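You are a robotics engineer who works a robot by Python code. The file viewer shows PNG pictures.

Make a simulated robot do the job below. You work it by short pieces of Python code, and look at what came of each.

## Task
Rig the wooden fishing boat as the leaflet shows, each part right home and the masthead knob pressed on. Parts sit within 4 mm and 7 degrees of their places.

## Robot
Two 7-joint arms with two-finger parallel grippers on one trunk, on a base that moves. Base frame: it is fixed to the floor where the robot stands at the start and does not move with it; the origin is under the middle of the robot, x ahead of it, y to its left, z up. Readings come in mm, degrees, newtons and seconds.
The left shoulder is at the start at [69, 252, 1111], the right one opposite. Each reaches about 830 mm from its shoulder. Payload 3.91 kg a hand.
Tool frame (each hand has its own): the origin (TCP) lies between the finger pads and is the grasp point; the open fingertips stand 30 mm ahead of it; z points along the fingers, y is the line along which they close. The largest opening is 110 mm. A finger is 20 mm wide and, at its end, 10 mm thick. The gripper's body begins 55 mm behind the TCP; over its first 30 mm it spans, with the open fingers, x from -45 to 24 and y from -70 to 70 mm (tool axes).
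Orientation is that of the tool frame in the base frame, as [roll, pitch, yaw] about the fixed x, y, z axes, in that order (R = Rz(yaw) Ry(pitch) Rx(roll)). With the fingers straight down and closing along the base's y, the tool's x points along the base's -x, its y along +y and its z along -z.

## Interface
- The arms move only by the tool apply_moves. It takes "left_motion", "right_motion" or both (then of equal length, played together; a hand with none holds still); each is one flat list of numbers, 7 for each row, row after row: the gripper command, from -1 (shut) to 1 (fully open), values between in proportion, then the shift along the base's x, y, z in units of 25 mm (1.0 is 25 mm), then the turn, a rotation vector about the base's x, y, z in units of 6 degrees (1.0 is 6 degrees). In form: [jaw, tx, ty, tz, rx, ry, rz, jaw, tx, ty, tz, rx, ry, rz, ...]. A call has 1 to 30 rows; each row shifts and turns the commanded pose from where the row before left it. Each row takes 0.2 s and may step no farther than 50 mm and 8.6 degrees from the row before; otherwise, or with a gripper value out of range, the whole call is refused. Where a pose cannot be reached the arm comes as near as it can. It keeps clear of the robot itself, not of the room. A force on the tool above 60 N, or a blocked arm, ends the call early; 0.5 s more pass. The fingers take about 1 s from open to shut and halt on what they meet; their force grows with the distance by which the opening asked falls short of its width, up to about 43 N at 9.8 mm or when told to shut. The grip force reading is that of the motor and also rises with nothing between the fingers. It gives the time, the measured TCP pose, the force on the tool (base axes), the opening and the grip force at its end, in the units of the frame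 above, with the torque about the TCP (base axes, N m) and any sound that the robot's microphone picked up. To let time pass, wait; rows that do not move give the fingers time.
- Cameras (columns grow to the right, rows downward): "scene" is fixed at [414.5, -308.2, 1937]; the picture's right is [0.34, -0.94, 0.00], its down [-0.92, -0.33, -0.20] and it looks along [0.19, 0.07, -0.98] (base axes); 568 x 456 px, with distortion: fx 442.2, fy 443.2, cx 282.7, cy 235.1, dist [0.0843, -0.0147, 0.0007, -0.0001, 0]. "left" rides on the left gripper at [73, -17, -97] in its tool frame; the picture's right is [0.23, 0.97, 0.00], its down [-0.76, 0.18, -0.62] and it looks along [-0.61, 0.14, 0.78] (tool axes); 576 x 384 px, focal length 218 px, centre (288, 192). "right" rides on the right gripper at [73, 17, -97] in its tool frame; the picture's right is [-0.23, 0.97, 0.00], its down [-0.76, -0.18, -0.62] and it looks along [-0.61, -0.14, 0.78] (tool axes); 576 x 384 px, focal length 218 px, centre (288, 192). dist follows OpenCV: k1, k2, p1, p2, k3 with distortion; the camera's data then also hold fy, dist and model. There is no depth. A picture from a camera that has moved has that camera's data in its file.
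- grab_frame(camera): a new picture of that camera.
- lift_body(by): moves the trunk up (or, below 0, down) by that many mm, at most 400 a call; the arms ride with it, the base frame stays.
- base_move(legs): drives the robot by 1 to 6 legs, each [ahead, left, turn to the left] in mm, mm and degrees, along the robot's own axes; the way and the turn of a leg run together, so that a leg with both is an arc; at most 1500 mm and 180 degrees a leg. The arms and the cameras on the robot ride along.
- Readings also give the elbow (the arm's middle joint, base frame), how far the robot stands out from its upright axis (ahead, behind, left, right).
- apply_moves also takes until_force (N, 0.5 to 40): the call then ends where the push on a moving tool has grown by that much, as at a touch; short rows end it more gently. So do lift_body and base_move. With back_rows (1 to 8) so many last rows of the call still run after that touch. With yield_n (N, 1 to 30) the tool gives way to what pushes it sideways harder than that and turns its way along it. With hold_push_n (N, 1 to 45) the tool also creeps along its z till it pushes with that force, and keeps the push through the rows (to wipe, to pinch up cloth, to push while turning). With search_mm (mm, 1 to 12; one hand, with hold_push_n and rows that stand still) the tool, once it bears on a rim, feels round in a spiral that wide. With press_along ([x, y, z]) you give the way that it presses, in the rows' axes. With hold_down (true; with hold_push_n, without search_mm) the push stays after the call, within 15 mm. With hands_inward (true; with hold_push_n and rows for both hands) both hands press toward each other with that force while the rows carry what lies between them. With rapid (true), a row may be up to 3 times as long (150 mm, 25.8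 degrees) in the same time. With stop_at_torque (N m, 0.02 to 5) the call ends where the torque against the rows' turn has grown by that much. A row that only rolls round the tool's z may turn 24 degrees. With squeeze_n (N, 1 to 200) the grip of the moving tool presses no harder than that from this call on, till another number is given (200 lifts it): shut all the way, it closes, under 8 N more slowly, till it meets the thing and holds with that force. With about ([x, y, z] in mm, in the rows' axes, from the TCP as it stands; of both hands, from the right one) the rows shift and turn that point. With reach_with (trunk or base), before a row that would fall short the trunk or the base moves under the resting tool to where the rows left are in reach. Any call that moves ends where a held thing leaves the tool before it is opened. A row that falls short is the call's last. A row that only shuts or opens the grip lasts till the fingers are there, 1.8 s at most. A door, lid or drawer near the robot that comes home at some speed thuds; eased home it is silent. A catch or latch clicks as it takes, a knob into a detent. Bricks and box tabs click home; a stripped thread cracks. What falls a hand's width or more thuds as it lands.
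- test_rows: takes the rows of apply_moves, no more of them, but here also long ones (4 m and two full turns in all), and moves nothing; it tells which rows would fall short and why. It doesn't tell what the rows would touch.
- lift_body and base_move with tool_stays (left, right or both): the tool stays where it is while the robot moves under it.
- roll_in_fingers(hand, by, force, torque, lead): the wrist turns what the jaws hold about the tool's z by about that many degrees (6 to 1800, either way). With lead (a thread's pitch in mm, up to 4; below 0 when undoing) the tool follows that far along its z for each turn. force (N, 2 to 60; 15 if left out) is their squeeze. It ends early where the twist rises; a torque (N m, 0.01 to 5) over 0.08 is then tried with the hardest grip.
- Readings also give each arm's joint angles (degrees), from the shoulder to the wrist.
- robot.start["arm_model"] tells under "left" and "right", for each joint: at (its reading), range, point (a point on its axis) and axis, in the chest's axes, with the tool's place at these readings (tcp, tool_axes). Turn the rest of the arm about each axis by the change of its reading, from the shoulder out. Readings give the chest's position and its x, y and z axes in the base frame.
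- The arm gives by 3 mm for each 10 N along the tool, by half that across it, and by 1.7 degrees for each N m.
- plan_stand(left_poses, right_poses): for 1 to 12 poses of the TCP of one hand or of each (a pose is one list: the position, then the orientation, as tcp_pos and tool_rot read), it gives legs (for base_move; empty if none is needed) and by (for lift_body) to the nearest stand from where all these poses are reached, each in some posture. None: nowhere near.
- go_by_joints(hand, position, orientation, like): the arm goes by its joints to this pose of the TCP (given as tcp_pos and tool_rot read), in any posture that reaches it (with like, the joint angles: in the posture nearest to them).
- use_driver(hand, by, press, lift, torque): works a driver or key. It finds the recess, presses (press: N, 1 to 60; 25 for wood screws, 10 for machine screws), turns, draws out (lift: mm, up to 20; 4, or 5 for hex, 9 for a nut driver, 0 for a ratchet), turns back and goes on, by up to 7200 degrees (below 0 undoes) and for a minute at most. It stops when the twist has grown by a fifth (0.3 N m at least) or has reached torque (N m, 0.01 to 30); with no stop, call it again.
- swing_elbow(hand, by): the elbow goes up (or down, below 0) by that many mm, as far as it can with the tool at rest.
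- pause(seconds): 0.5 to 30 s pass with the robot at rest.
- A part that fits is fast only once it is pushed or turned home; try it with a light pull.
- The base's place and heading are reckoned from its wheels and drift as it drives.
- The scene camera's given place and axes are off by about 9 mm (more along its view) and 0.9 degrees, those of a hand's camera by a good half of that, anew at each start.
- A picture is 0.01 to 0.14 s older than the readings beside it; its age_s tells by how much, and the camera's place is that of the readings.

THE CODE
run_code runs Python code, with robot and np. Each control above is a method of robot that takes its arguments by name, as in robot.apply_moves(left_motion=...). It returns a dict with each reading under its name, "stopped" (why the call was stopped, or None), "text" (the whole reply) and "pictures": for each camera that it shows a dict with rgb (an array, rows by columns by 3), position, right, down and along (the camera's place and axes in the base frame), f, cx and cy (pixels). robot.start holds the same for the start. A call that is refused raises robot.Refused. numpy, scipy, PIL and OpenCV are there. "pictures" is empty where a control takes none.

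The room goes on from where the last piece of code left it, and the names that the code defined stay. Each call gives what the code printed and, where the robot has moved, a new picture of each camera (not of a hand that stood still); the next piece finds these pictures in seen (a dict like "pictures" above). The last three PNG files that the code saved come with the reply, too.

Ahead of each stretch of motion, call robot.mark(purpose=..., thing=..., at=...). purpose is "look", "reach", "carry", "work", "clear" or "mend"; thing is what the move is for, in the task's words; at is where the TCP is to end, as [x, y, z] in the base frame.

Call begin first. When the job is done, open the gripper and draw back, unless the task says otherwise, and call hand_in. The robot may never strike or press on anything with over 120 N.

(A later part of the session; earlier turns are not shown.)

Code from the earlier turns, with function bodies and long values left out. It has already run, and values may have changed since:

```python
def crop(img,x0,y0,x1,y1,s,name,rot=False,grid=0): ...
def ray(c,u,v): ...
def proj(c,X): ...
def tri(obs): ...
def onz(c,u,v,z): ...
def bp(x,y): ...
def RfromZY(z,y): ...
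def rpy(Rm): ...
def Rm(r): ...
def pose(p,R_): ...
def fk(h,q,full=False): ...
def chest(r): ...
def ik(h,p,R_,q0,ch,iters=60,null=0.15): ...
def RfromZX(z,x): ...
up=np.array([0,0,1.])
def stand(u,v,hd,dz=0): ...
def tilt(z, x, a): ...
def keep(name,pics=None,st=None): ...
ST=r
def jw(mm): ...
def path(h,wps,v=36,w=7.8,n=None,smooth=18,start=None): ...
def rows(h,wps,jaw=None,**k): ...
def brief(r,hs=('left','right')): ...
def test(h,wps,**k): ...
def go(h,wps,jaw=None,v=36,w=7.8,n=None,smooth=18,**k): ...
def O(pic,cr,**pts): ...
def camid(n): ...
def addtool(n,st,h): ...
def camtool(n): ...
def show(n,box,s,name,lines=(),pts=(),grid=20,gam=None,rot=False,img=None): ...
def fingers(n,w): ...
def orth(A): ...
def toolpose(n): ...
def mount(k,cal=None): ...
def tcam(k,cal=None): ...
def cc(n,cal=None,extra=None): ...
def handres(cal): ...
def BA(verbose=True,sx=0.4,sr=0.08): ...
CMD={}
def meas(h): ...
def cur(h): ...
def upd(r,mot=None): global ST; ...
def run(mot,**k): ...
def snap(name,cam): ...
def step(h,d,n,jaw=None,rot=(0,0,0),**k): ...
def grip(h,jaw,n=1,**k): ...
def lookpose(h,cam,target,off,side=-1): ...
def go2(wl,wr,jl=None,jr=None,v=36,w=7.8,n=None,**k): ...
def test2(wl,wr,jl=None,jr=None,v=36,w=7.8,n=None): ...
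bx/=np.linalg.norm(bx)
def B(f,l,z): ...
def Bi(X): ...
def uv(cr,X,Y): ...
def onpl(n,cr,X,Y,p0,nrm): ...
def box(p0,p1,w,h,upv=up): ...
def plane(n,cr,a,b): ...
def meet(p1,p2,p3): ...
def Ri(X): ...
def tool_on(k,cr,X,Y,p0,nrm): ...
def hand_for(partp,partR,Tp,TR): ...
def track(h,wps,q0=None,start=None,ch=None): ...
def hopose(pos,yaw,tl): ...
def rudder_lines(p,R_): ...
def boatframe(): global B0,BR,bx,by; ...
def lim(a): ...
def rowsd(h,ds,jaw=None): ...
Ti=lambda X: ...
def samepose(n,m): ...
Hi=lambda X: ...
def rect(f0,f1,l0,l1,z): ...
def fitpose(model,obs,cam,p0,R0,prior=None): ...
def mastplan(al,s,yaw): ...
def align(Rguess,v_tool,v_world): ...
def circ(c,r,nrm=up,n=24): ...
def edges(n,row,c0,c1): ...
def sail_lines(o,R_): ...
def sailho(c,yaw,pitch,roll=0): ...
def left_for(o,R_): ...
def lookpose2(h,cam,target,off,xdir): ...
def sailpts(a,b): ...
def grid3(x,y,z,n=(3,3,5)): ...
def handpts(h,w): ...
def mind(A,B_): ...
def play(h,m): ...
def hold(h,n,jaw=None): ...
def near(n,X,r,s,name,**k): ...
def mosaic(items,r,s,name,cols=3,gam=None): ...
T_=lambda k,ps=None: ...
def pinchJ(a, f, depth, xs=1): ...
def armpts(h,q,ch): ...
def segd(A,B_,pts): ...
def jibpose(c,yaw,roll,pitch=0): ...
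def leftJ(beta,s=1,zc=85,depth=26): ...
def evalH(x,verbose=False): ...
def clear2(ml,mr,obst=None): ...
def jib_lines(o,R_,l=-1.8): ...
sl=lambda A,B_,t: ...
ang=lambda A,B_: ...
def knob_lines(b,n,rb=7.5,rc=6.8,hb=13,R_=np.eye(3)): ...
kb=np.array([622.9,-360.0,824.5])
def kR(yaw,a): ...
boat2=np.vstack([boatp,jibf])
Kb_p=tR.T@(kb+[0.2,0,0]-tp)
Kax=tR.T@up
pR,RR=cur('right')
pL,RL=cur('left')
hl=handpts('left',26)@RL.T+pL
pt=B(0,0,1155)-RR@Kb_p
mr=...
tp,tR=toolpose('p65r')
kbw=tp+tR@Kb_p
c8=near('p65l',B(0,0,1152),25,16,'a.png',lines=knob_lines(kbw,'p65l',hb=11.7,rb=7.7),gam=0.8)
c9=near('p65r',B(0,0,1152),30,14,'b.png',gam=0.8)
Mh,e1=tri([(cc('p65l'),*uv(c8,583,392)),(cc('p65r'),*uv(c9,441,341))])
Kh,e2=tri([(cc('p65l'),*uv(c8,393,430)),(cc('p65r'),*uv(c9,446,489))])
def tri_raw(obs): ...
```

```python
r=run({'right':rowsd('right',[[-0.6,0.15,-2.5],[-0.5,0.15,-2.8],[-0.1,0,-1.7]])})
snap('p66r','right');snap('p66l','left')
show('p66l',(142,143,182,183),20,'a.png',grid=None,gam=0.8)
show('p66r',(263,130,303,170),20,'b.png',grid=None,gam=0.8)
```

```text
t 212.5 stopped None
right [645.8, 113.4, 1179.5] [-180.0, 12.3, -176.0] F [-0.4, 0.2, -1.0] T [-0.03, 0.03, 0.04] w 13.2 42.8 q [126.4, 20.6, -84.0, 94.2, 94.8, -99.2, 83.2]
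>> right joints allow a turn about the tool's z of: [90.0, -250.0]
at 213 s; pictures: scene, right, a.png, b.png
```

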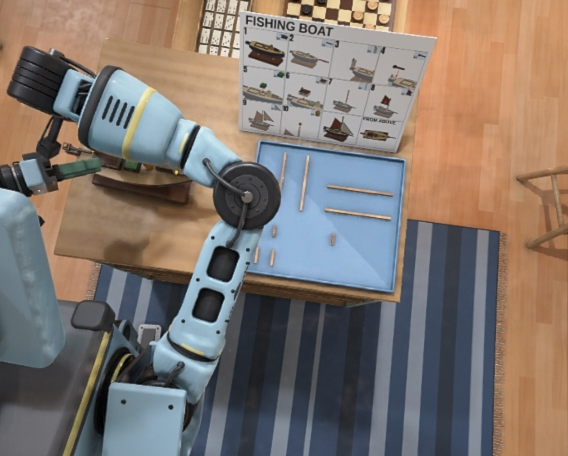

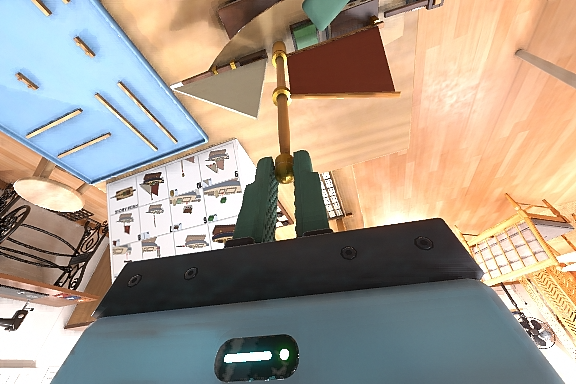

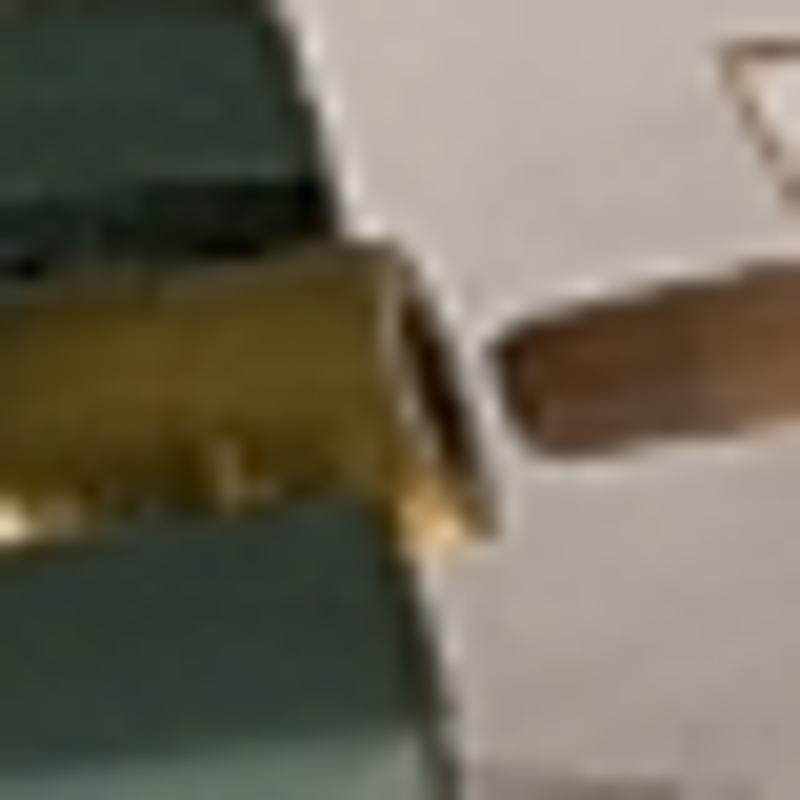

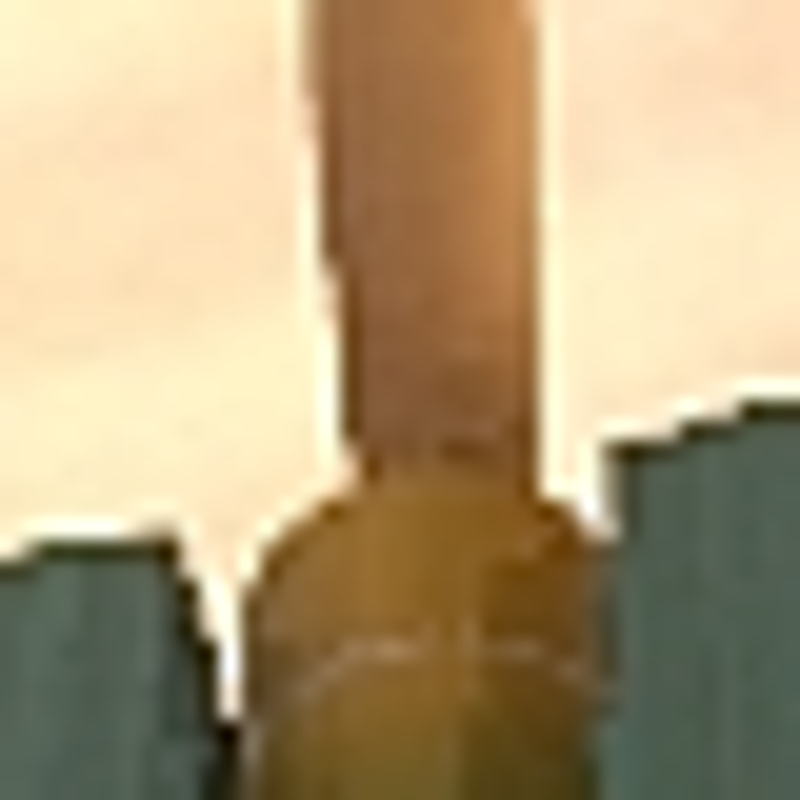

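```python
z0=cur('right')[0][2]
r=run({'right':rowsd('right',[[0.1,0.55,-1.0]]+[[0,0,-1.2]]*12)},until_force=5)
print(z0-cur('right')[0][2],r['text'][-400:])
snap('p67r','right');snap('p67l','left')
show('p67l',(142,135,202,185),16,'a.png',grid=None,gam=0.8)
show('p67r',(263,130,303,190),14,'b.png',grid=None,gam=0.8)
```

```text
t 215.6 stopped stopped in row 13 (right hand): the force on the tool changed by as much as was asked; the commanded pose now lies on the row's line, as far along as the tool got
right [645.5, 113.2, 1168.9] [179.9, 12.4, -176.0] F [0.7, 0.1, 0.3] T [0.0, -0.02, 0.01] w 13.2 42.7 q [126.0, 20.9, -85.4, 95.2, 94.4, -97.7, 83.8]
>> right joints allow a turn about the tool's z of: [90.0, -250.0]
>> heard: snap
>> stopped in row 13 (right hand): the force on the tool changed by as much as was asked; the commanded pose now lies on the row's line, as far along as the tool got
10.809222310393807 : [-459.0, 55.0]
robot x, y, heading: [155.8, 63.9, 12.9]
stands out: [523.0, 280.0, 537.0, 405.0]
chest position: [178.2, 68.0, 1207.8]
chest axes: [[0.9198, 0.2154, -0.3278], [-0.228, 0.9737, 0.0], [0.3192, 0.0748, 0.9447]]
heard: snap
stopped in row 13 (right hand): the force on the tool changed by as much as was asked; the commanded pose now lies on the row's line, as far along as the tool got
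at 216 s; pictures: scene, right, a.png, b.png
```

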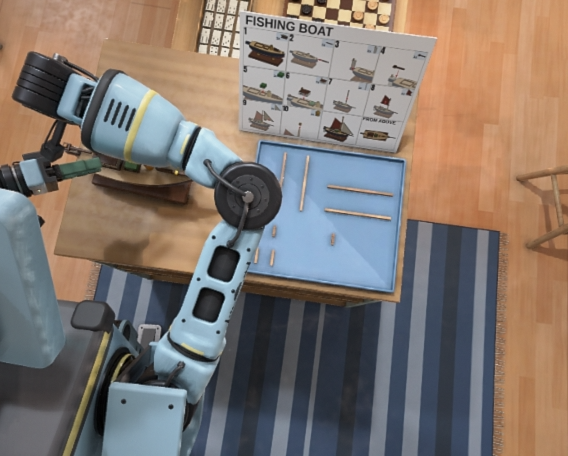

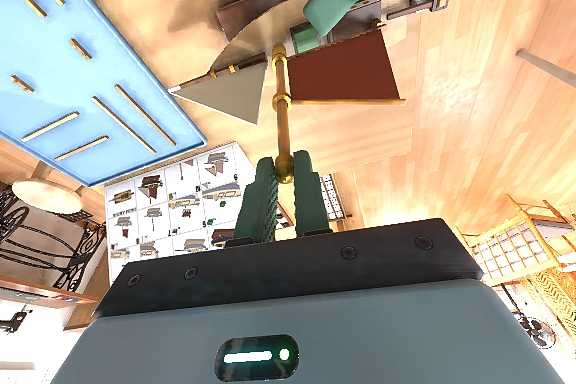

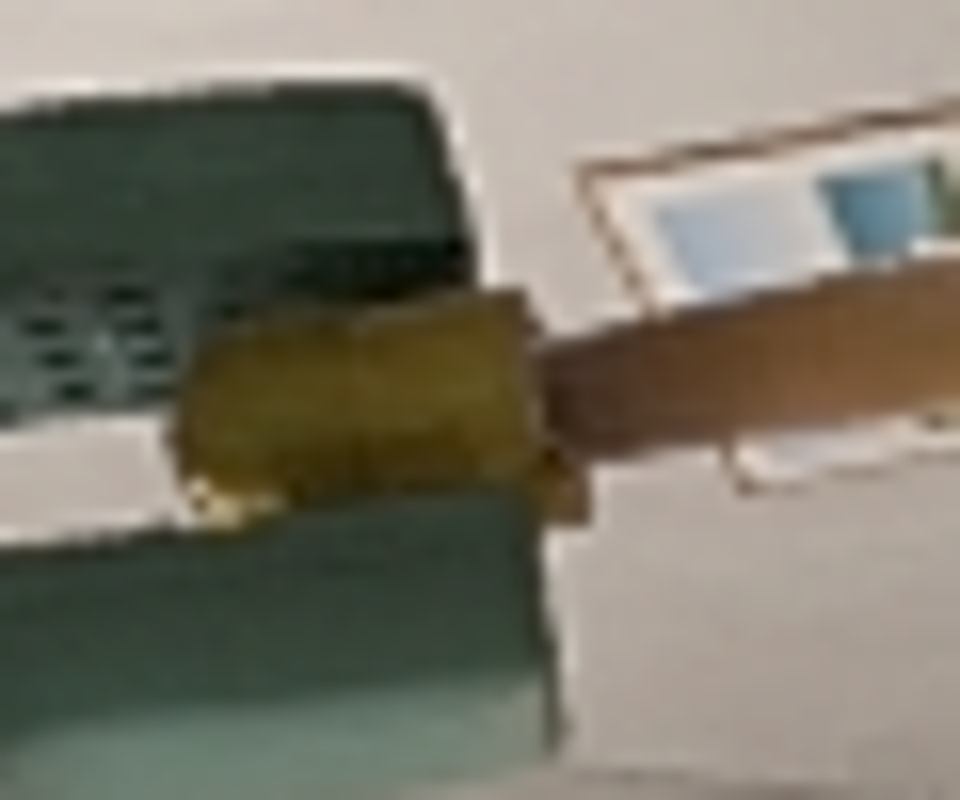

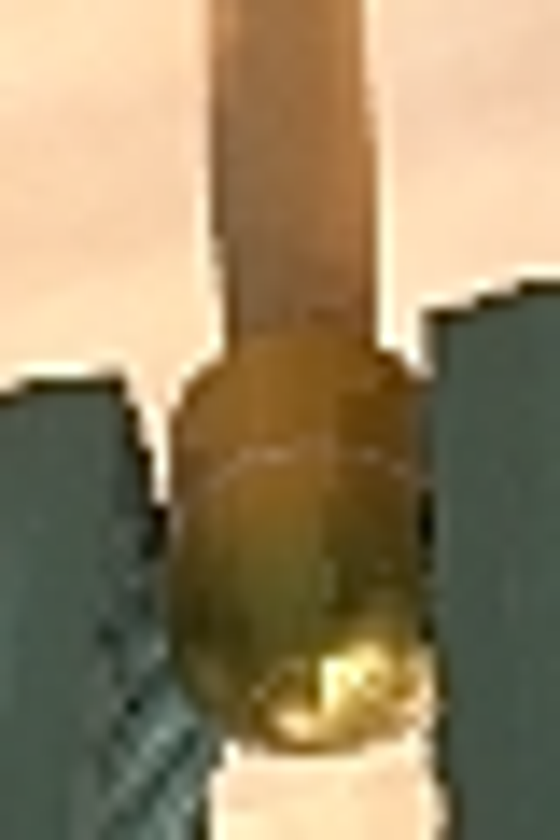

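```python
z1=cur('right')[0][2]
robot.mark(purpose='work',thing='masthead knob',at=(cur('right')[0]-[0,0,2]).tolist())
r=run({'right':rowsd('right',[[0,0,-1.0]]*7)},until_force=14)
print(z1-cur('right')[0][2],ST['right_ft_force'])
snap('p68r','right');snap('p68l','left')
show('p68l',(142,135,202,185),16,'a.png',grid=None,gam=0.8)
show('p68r',(263,130,303,190),14,'b.png',grid=None,gam=0.8)
```

```text
t 217.2 stopped None
right [644.6, 113.0, 1168.6] [179.9, 12.8, -176.3] F [0.0, 0.0, 13.2] T [-0.06, -0.04, -0.01] w 13.2 42.9 q [125.8, 20.9, -85.3, 95.4, 94.0, -97.6, 84.0]
>> right joints allow a turn about the tool's z of: [90.0, -250.0]
0.3000000000001819 [0.0, 0.0, 13.2]
at 217 s; pictures: scene, a.png, b.png
```

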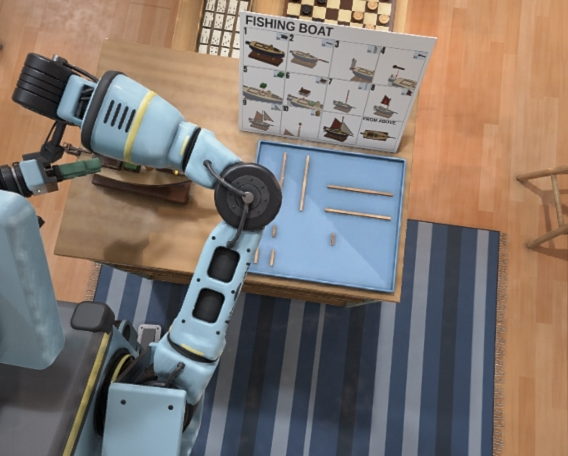

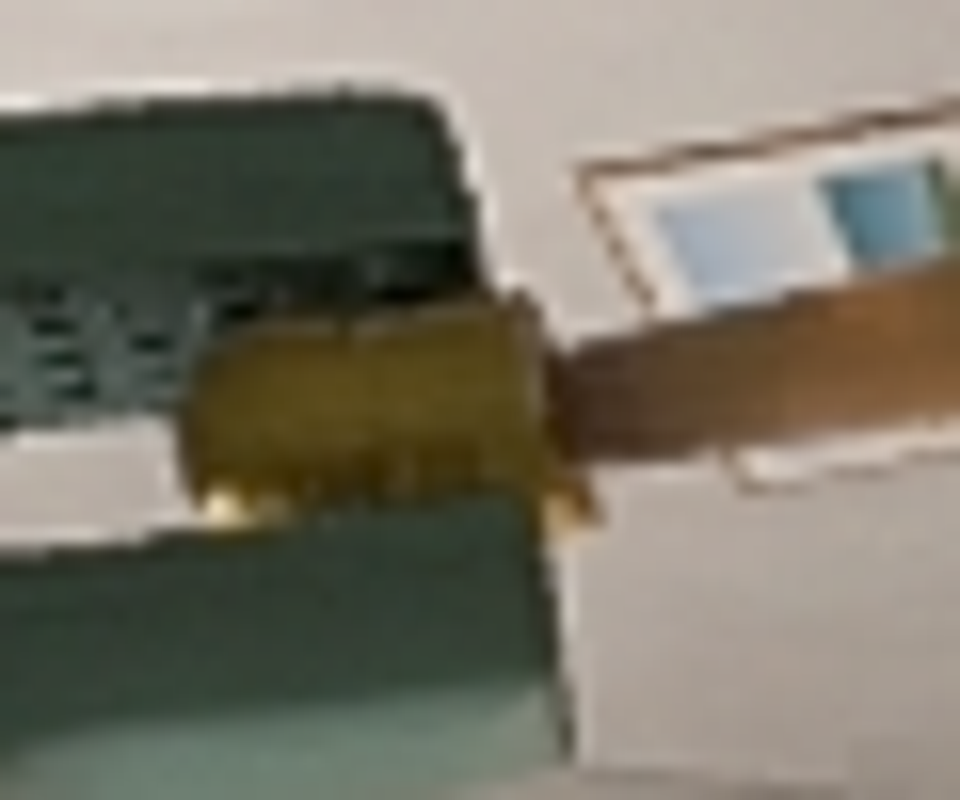

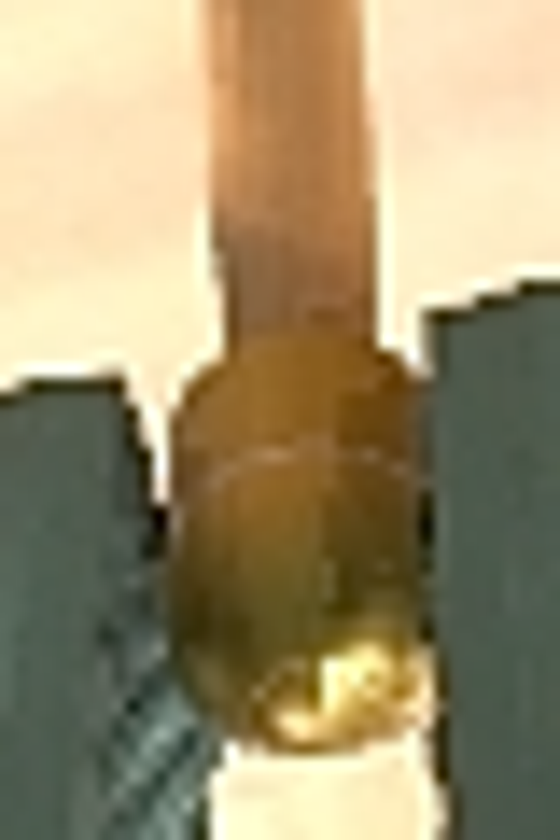

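```python
pm=meas('right')[0];print(CMD['right'][0],pm)
pend=np.array([600,-70,1230.])
robot.mark(purpose='clear',thing='masthead knob',at=pend.tolist())
m=rowsd('right',[[0,0,3.3],[0,0,3.2]])+hold('right',1,jw(34))+rowsd('right',[[0,0,6],[0,0,16],[0,0,18]],jaw=jw(44))
r=run({'right':m})
snap('p69r','right');snap('p69l','left')
show('p69l',(130,0,500,300),3,'a.png',grid=None,gam=0.8)
show('p69l',(132,135,202,185),14,'b.png',grid=None,gam=0.8)
show('p69r',(160,0,460,180),4,'c.png',grid=None)
```

```text
[ 644.6  113.  1168.6] [ 644.6  113.  1168.6]
t 219.0 stopped None
right [646.1, 113.9, 1208.6] [-179.7, 12.2, -176.1] F [0.5, 0.5, 0.3] T [0.02, -0.01, 0.0] w 44.4 0.2 q [128.8, 19.5, -82.7, 91.0, 96.9, -101.6, 81.7]
>> right joints allow a turn about the tool's z of: [90.0, -250.0]
at 219 s; pictures: scene, right, a.png, b.png, c.png
```

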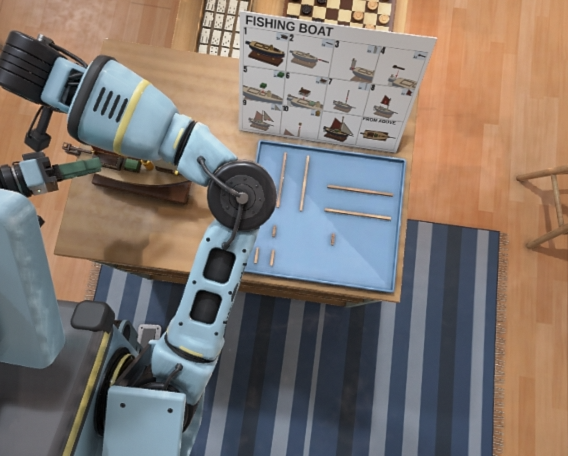

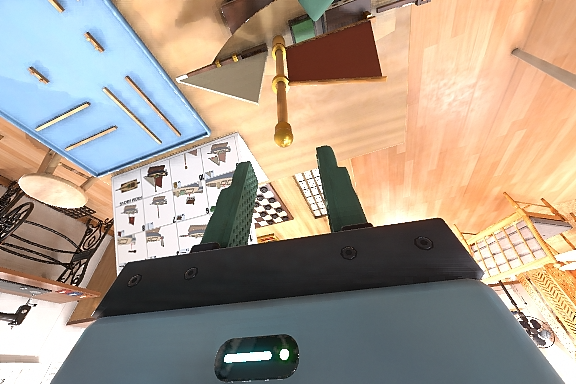

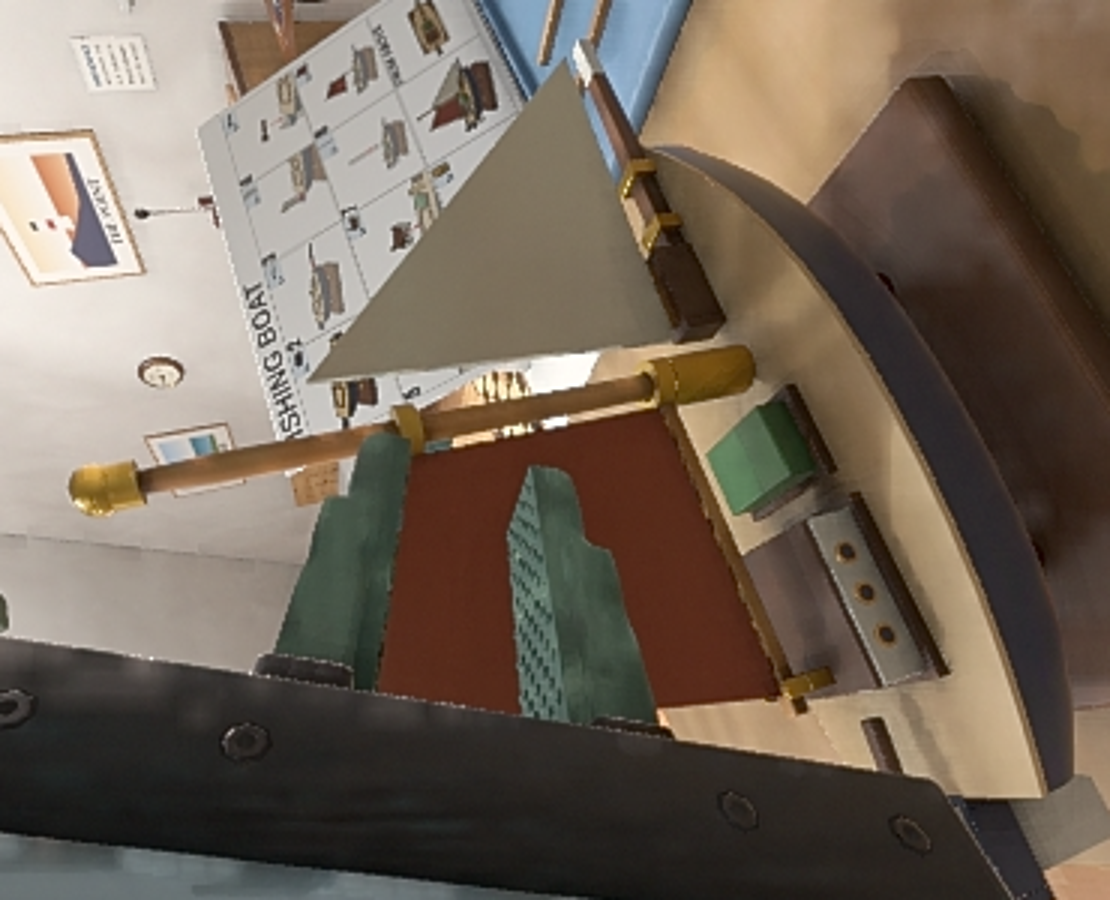

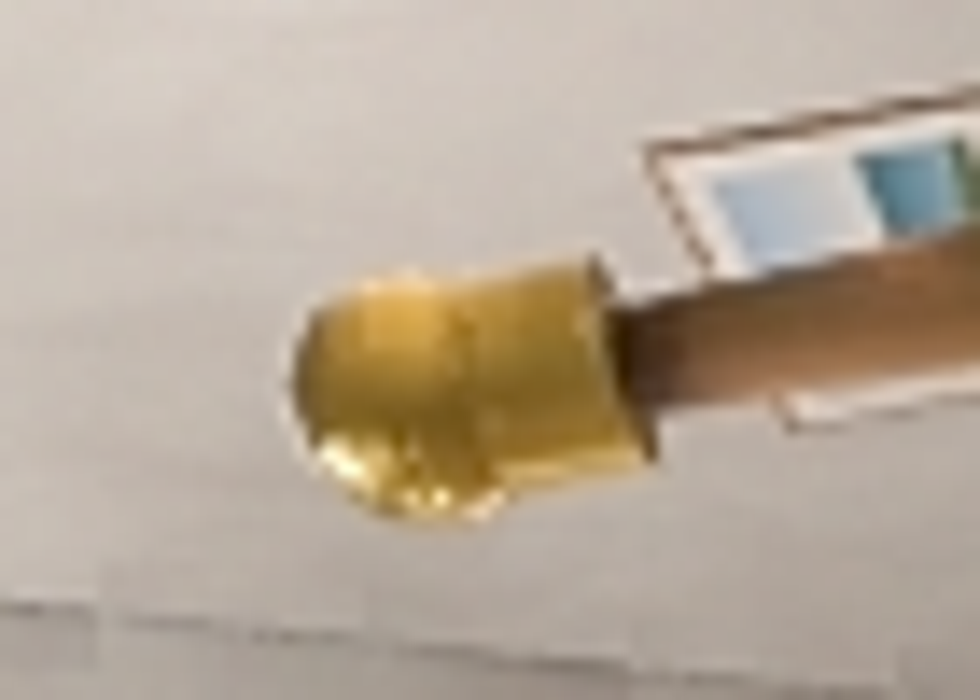

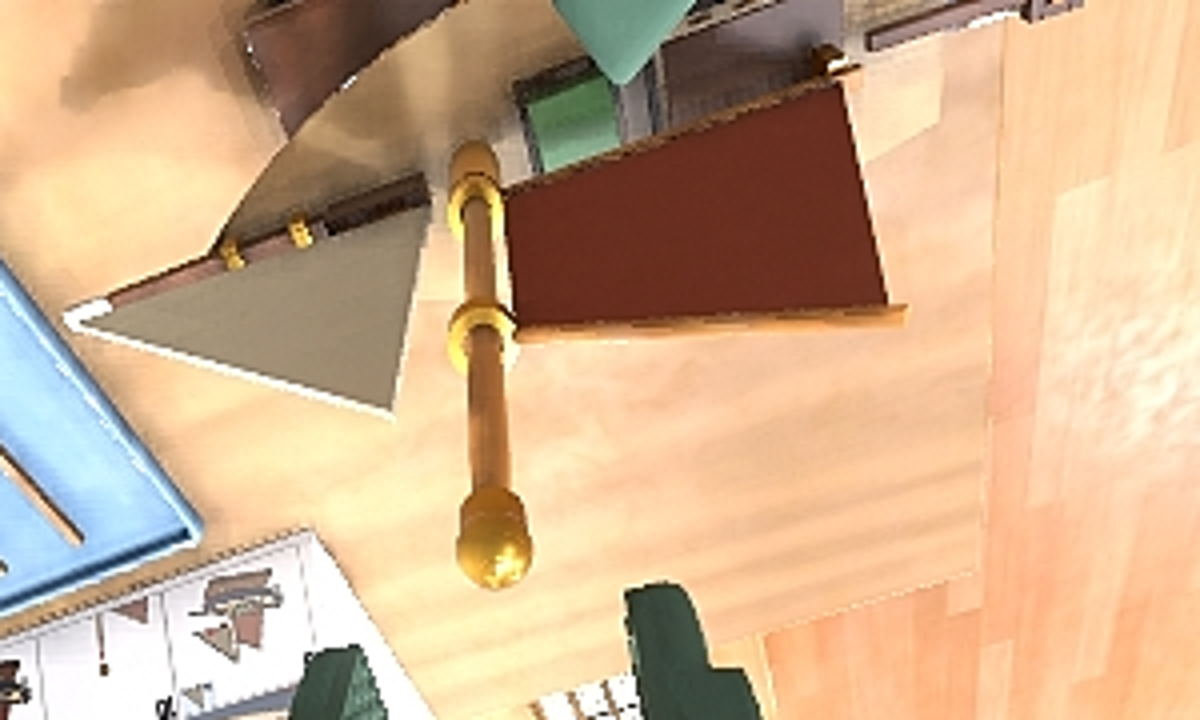

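```python
pL,RL=cur('left');pR,RR=cur('right')
wl=[(pL-RL[:,2]*60+[0,30,10],None),(np.array([520,310,1130.]),None)]
wr=[(pR+[-5,-60,12],None),(np.array([600,-200,1200.]),None)]
N=10
ml=rows('left',wl,jw(80),n=N);mr=rows('right',wr,jw(80),n=N)
boat3=np.vstack([boat2,[B(0,0,1156)]])
clear2(ml,mr,boat3)
t=robot.test_rows(left_motion=ml,right_motion=mr)['text'];print(t)
```

```text
L [ 566.  179. 1071.] 53 160 11 R [ 645.  101. 1211.] 38 181 14 LR 81
L [ 559.  192. 1077.] 55 173 9 R [ 642.   69. 1217.] 32 194 15 LR 94
L [ 551.  208. 1084.] 62 190 7 R [ 637.   32. 1219.] 47 205 15 LR 123
L [ 542.  223. 1090.] 67 206 6 R [ 631.   -5. 1216.] 76 218 15 LR 161
L [ 535.  239. 1097.] 76 222 4 R [ 625.  -43. 1213.] 110 235 15 LR 203
L [ 529.  256. 1105.] 86 237 4 R [ 619.  -80. 1210.] 147 255 14 LR 248
L [ 526.  273. 1113.] 97 252 4 R [ 613. -118. 1207.] 182 279 12 LR 297
L [ 523.  290. 1120.] 109 267 4 R [ 607. -155. 1204.] 217 305 11 LR 345
L [ 521.  304. 1127.] 121 280 5 R [ 602. -187. 1201.] 238 329 9 LR 387
L [ 520.  310. 1130.] 126 285 5 R [ 600. -200. 1200.] 247 339 8 LR 405
[ 87.  75. -67. 139.  82. -26.  81.] [ 136.   74.  -83.  123.  104. -107.   60.]
every row is in reach
at 219 s; pictures: scene
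```

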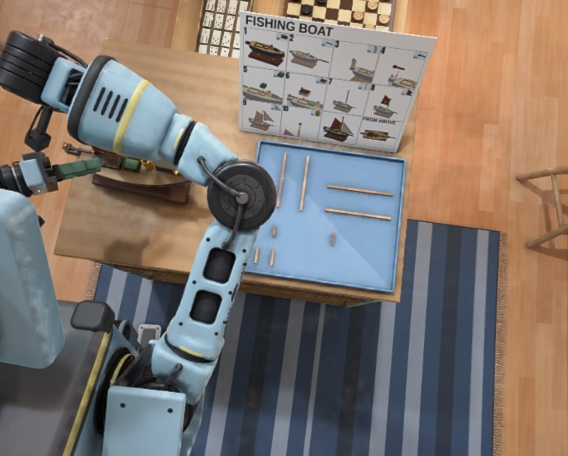

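```python
robot.mark(purpose='clear',thing='fishing boat',at=[600,-200,1200])
r=run({'left':ml,'right':mr})
snap('p70l','left');snap('p70r','right');snap('p70s','scene')
show('p70s',(50,100,240,220),6,'a.png',grid=None)
show('p70l',(170,20,480,260),4,'b.png',grid=None,gam=0.8)
show('p70r',(330,0,576,180),5,'c.png',grid=None)
```

```text
t 221.5 stopped None
left [519.3, 309.4, 1130.8] [-110.8, 14.3, -141.7] F [0.3, -0.3, 0.1] T [-0.02, -0.01, -0.02] w 80.4 0.1 q [97.3, 75.9, -79.9, 138.2, 81.4, -21.8, 81.4]
right [600.4, -201.0, 1198.9] [-179.8, 12.2, -176.1] F [0.7, 0.5, 0.2] T [-0.02, 0.03, 0.02] w 80.5 0.2 q [130.5, 74.2, -79.2, 123.4, 102.4, -106.8, 60.0]
>> left joints allow a turn about the tool's z of: [250.0, -90.0]
>> right joints allow a turn about the tool's z of: [110.0, -230.0]
at 221 s; pictures: scene, right, left, a.png, b.png, c.png
```

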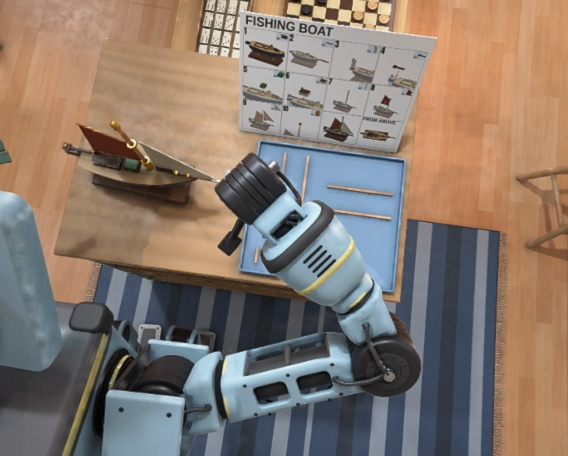

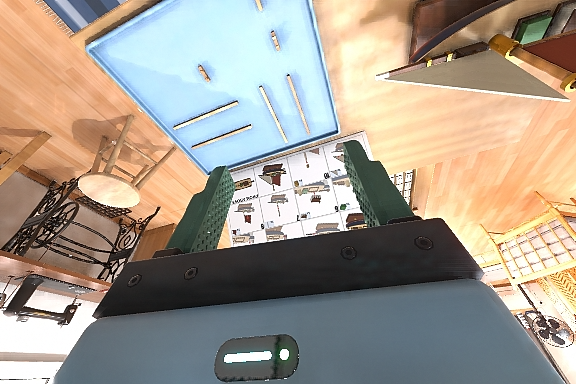

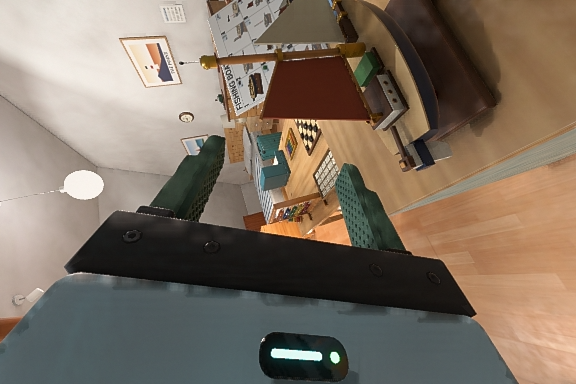

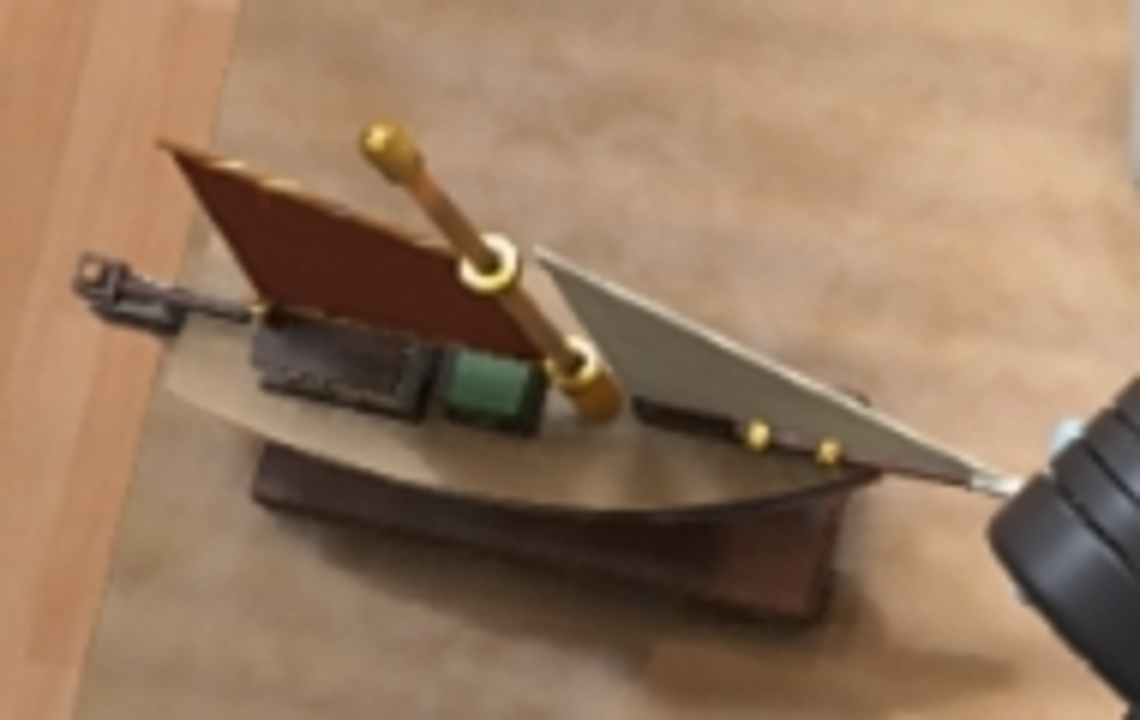

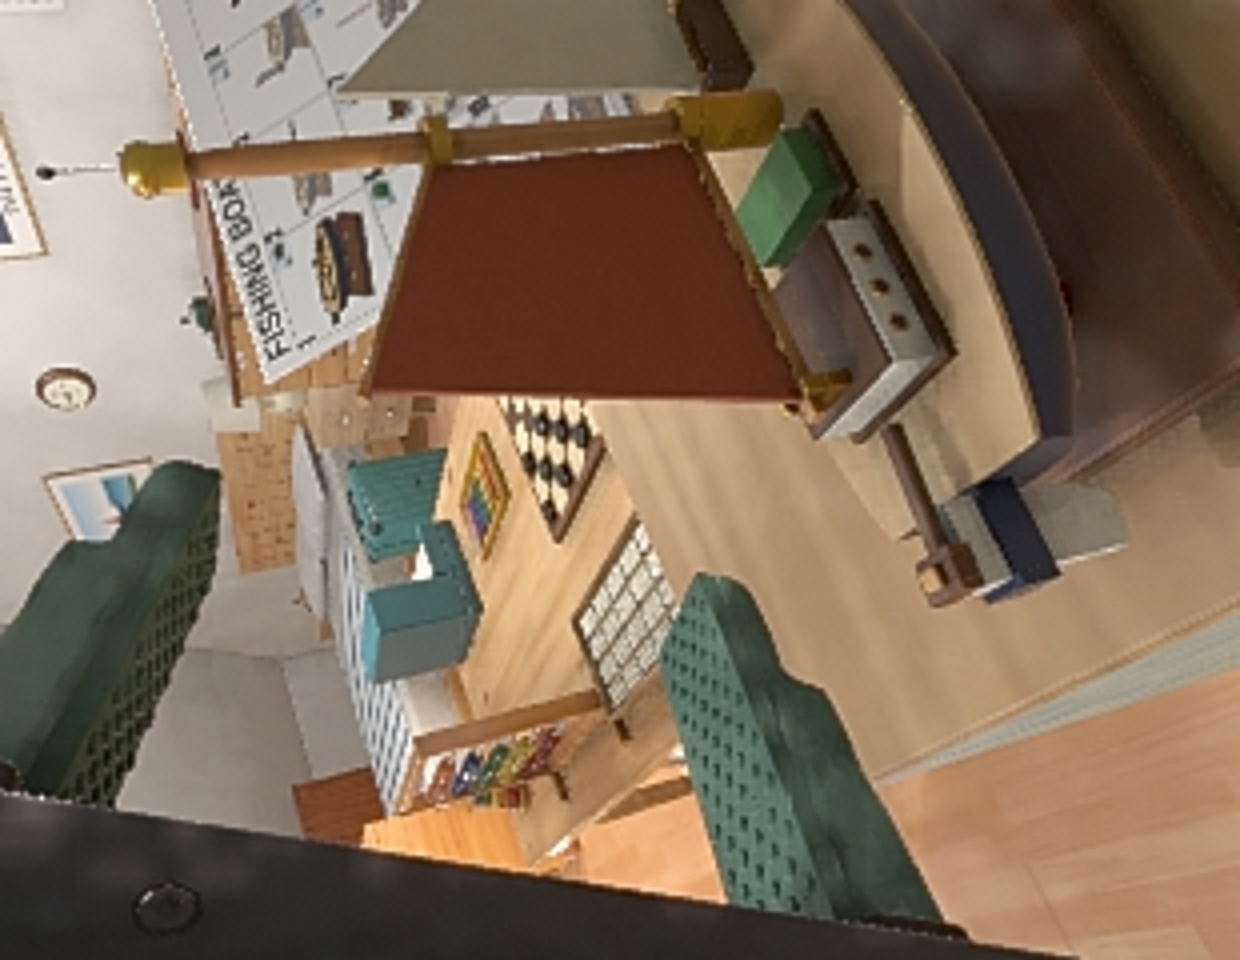

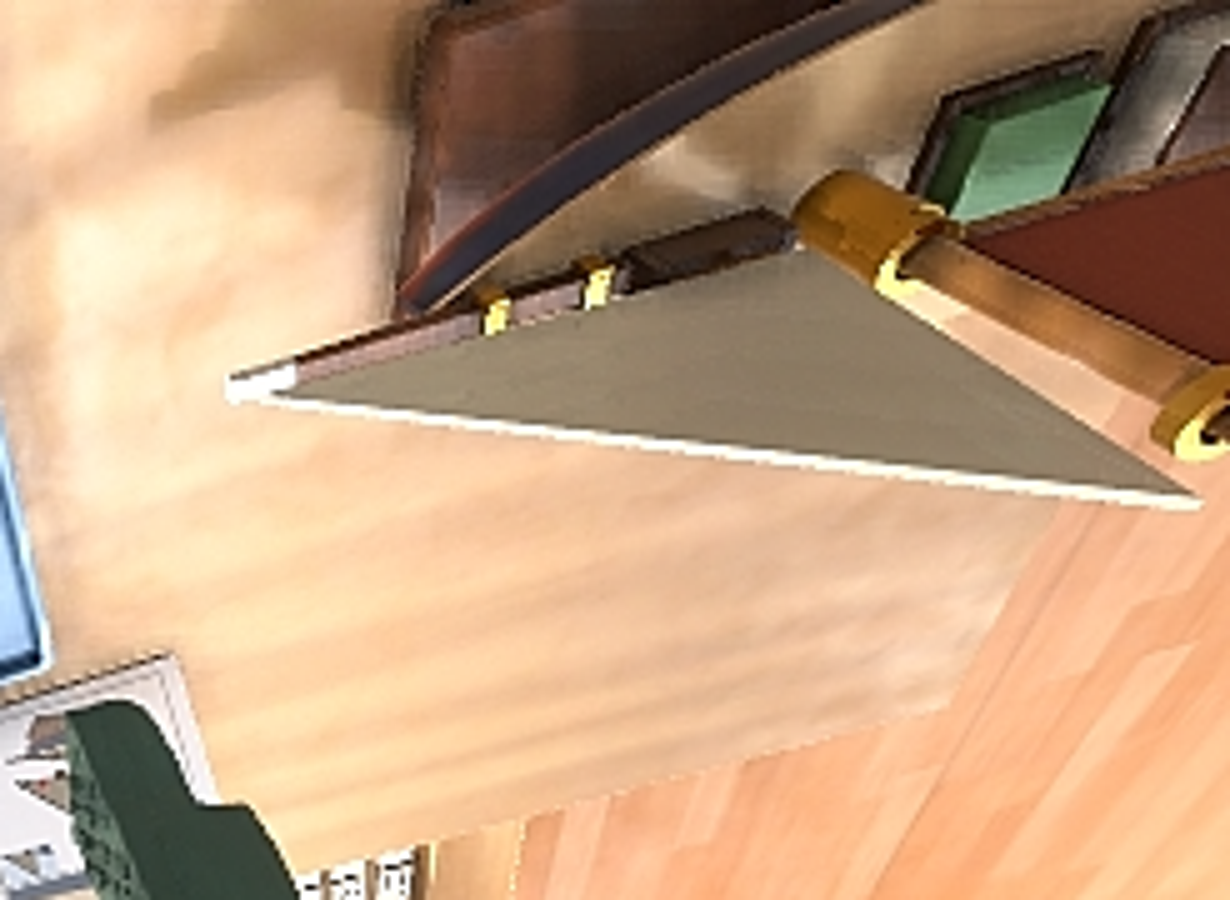

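Request:
hand_in()

```text
Handed in.
```

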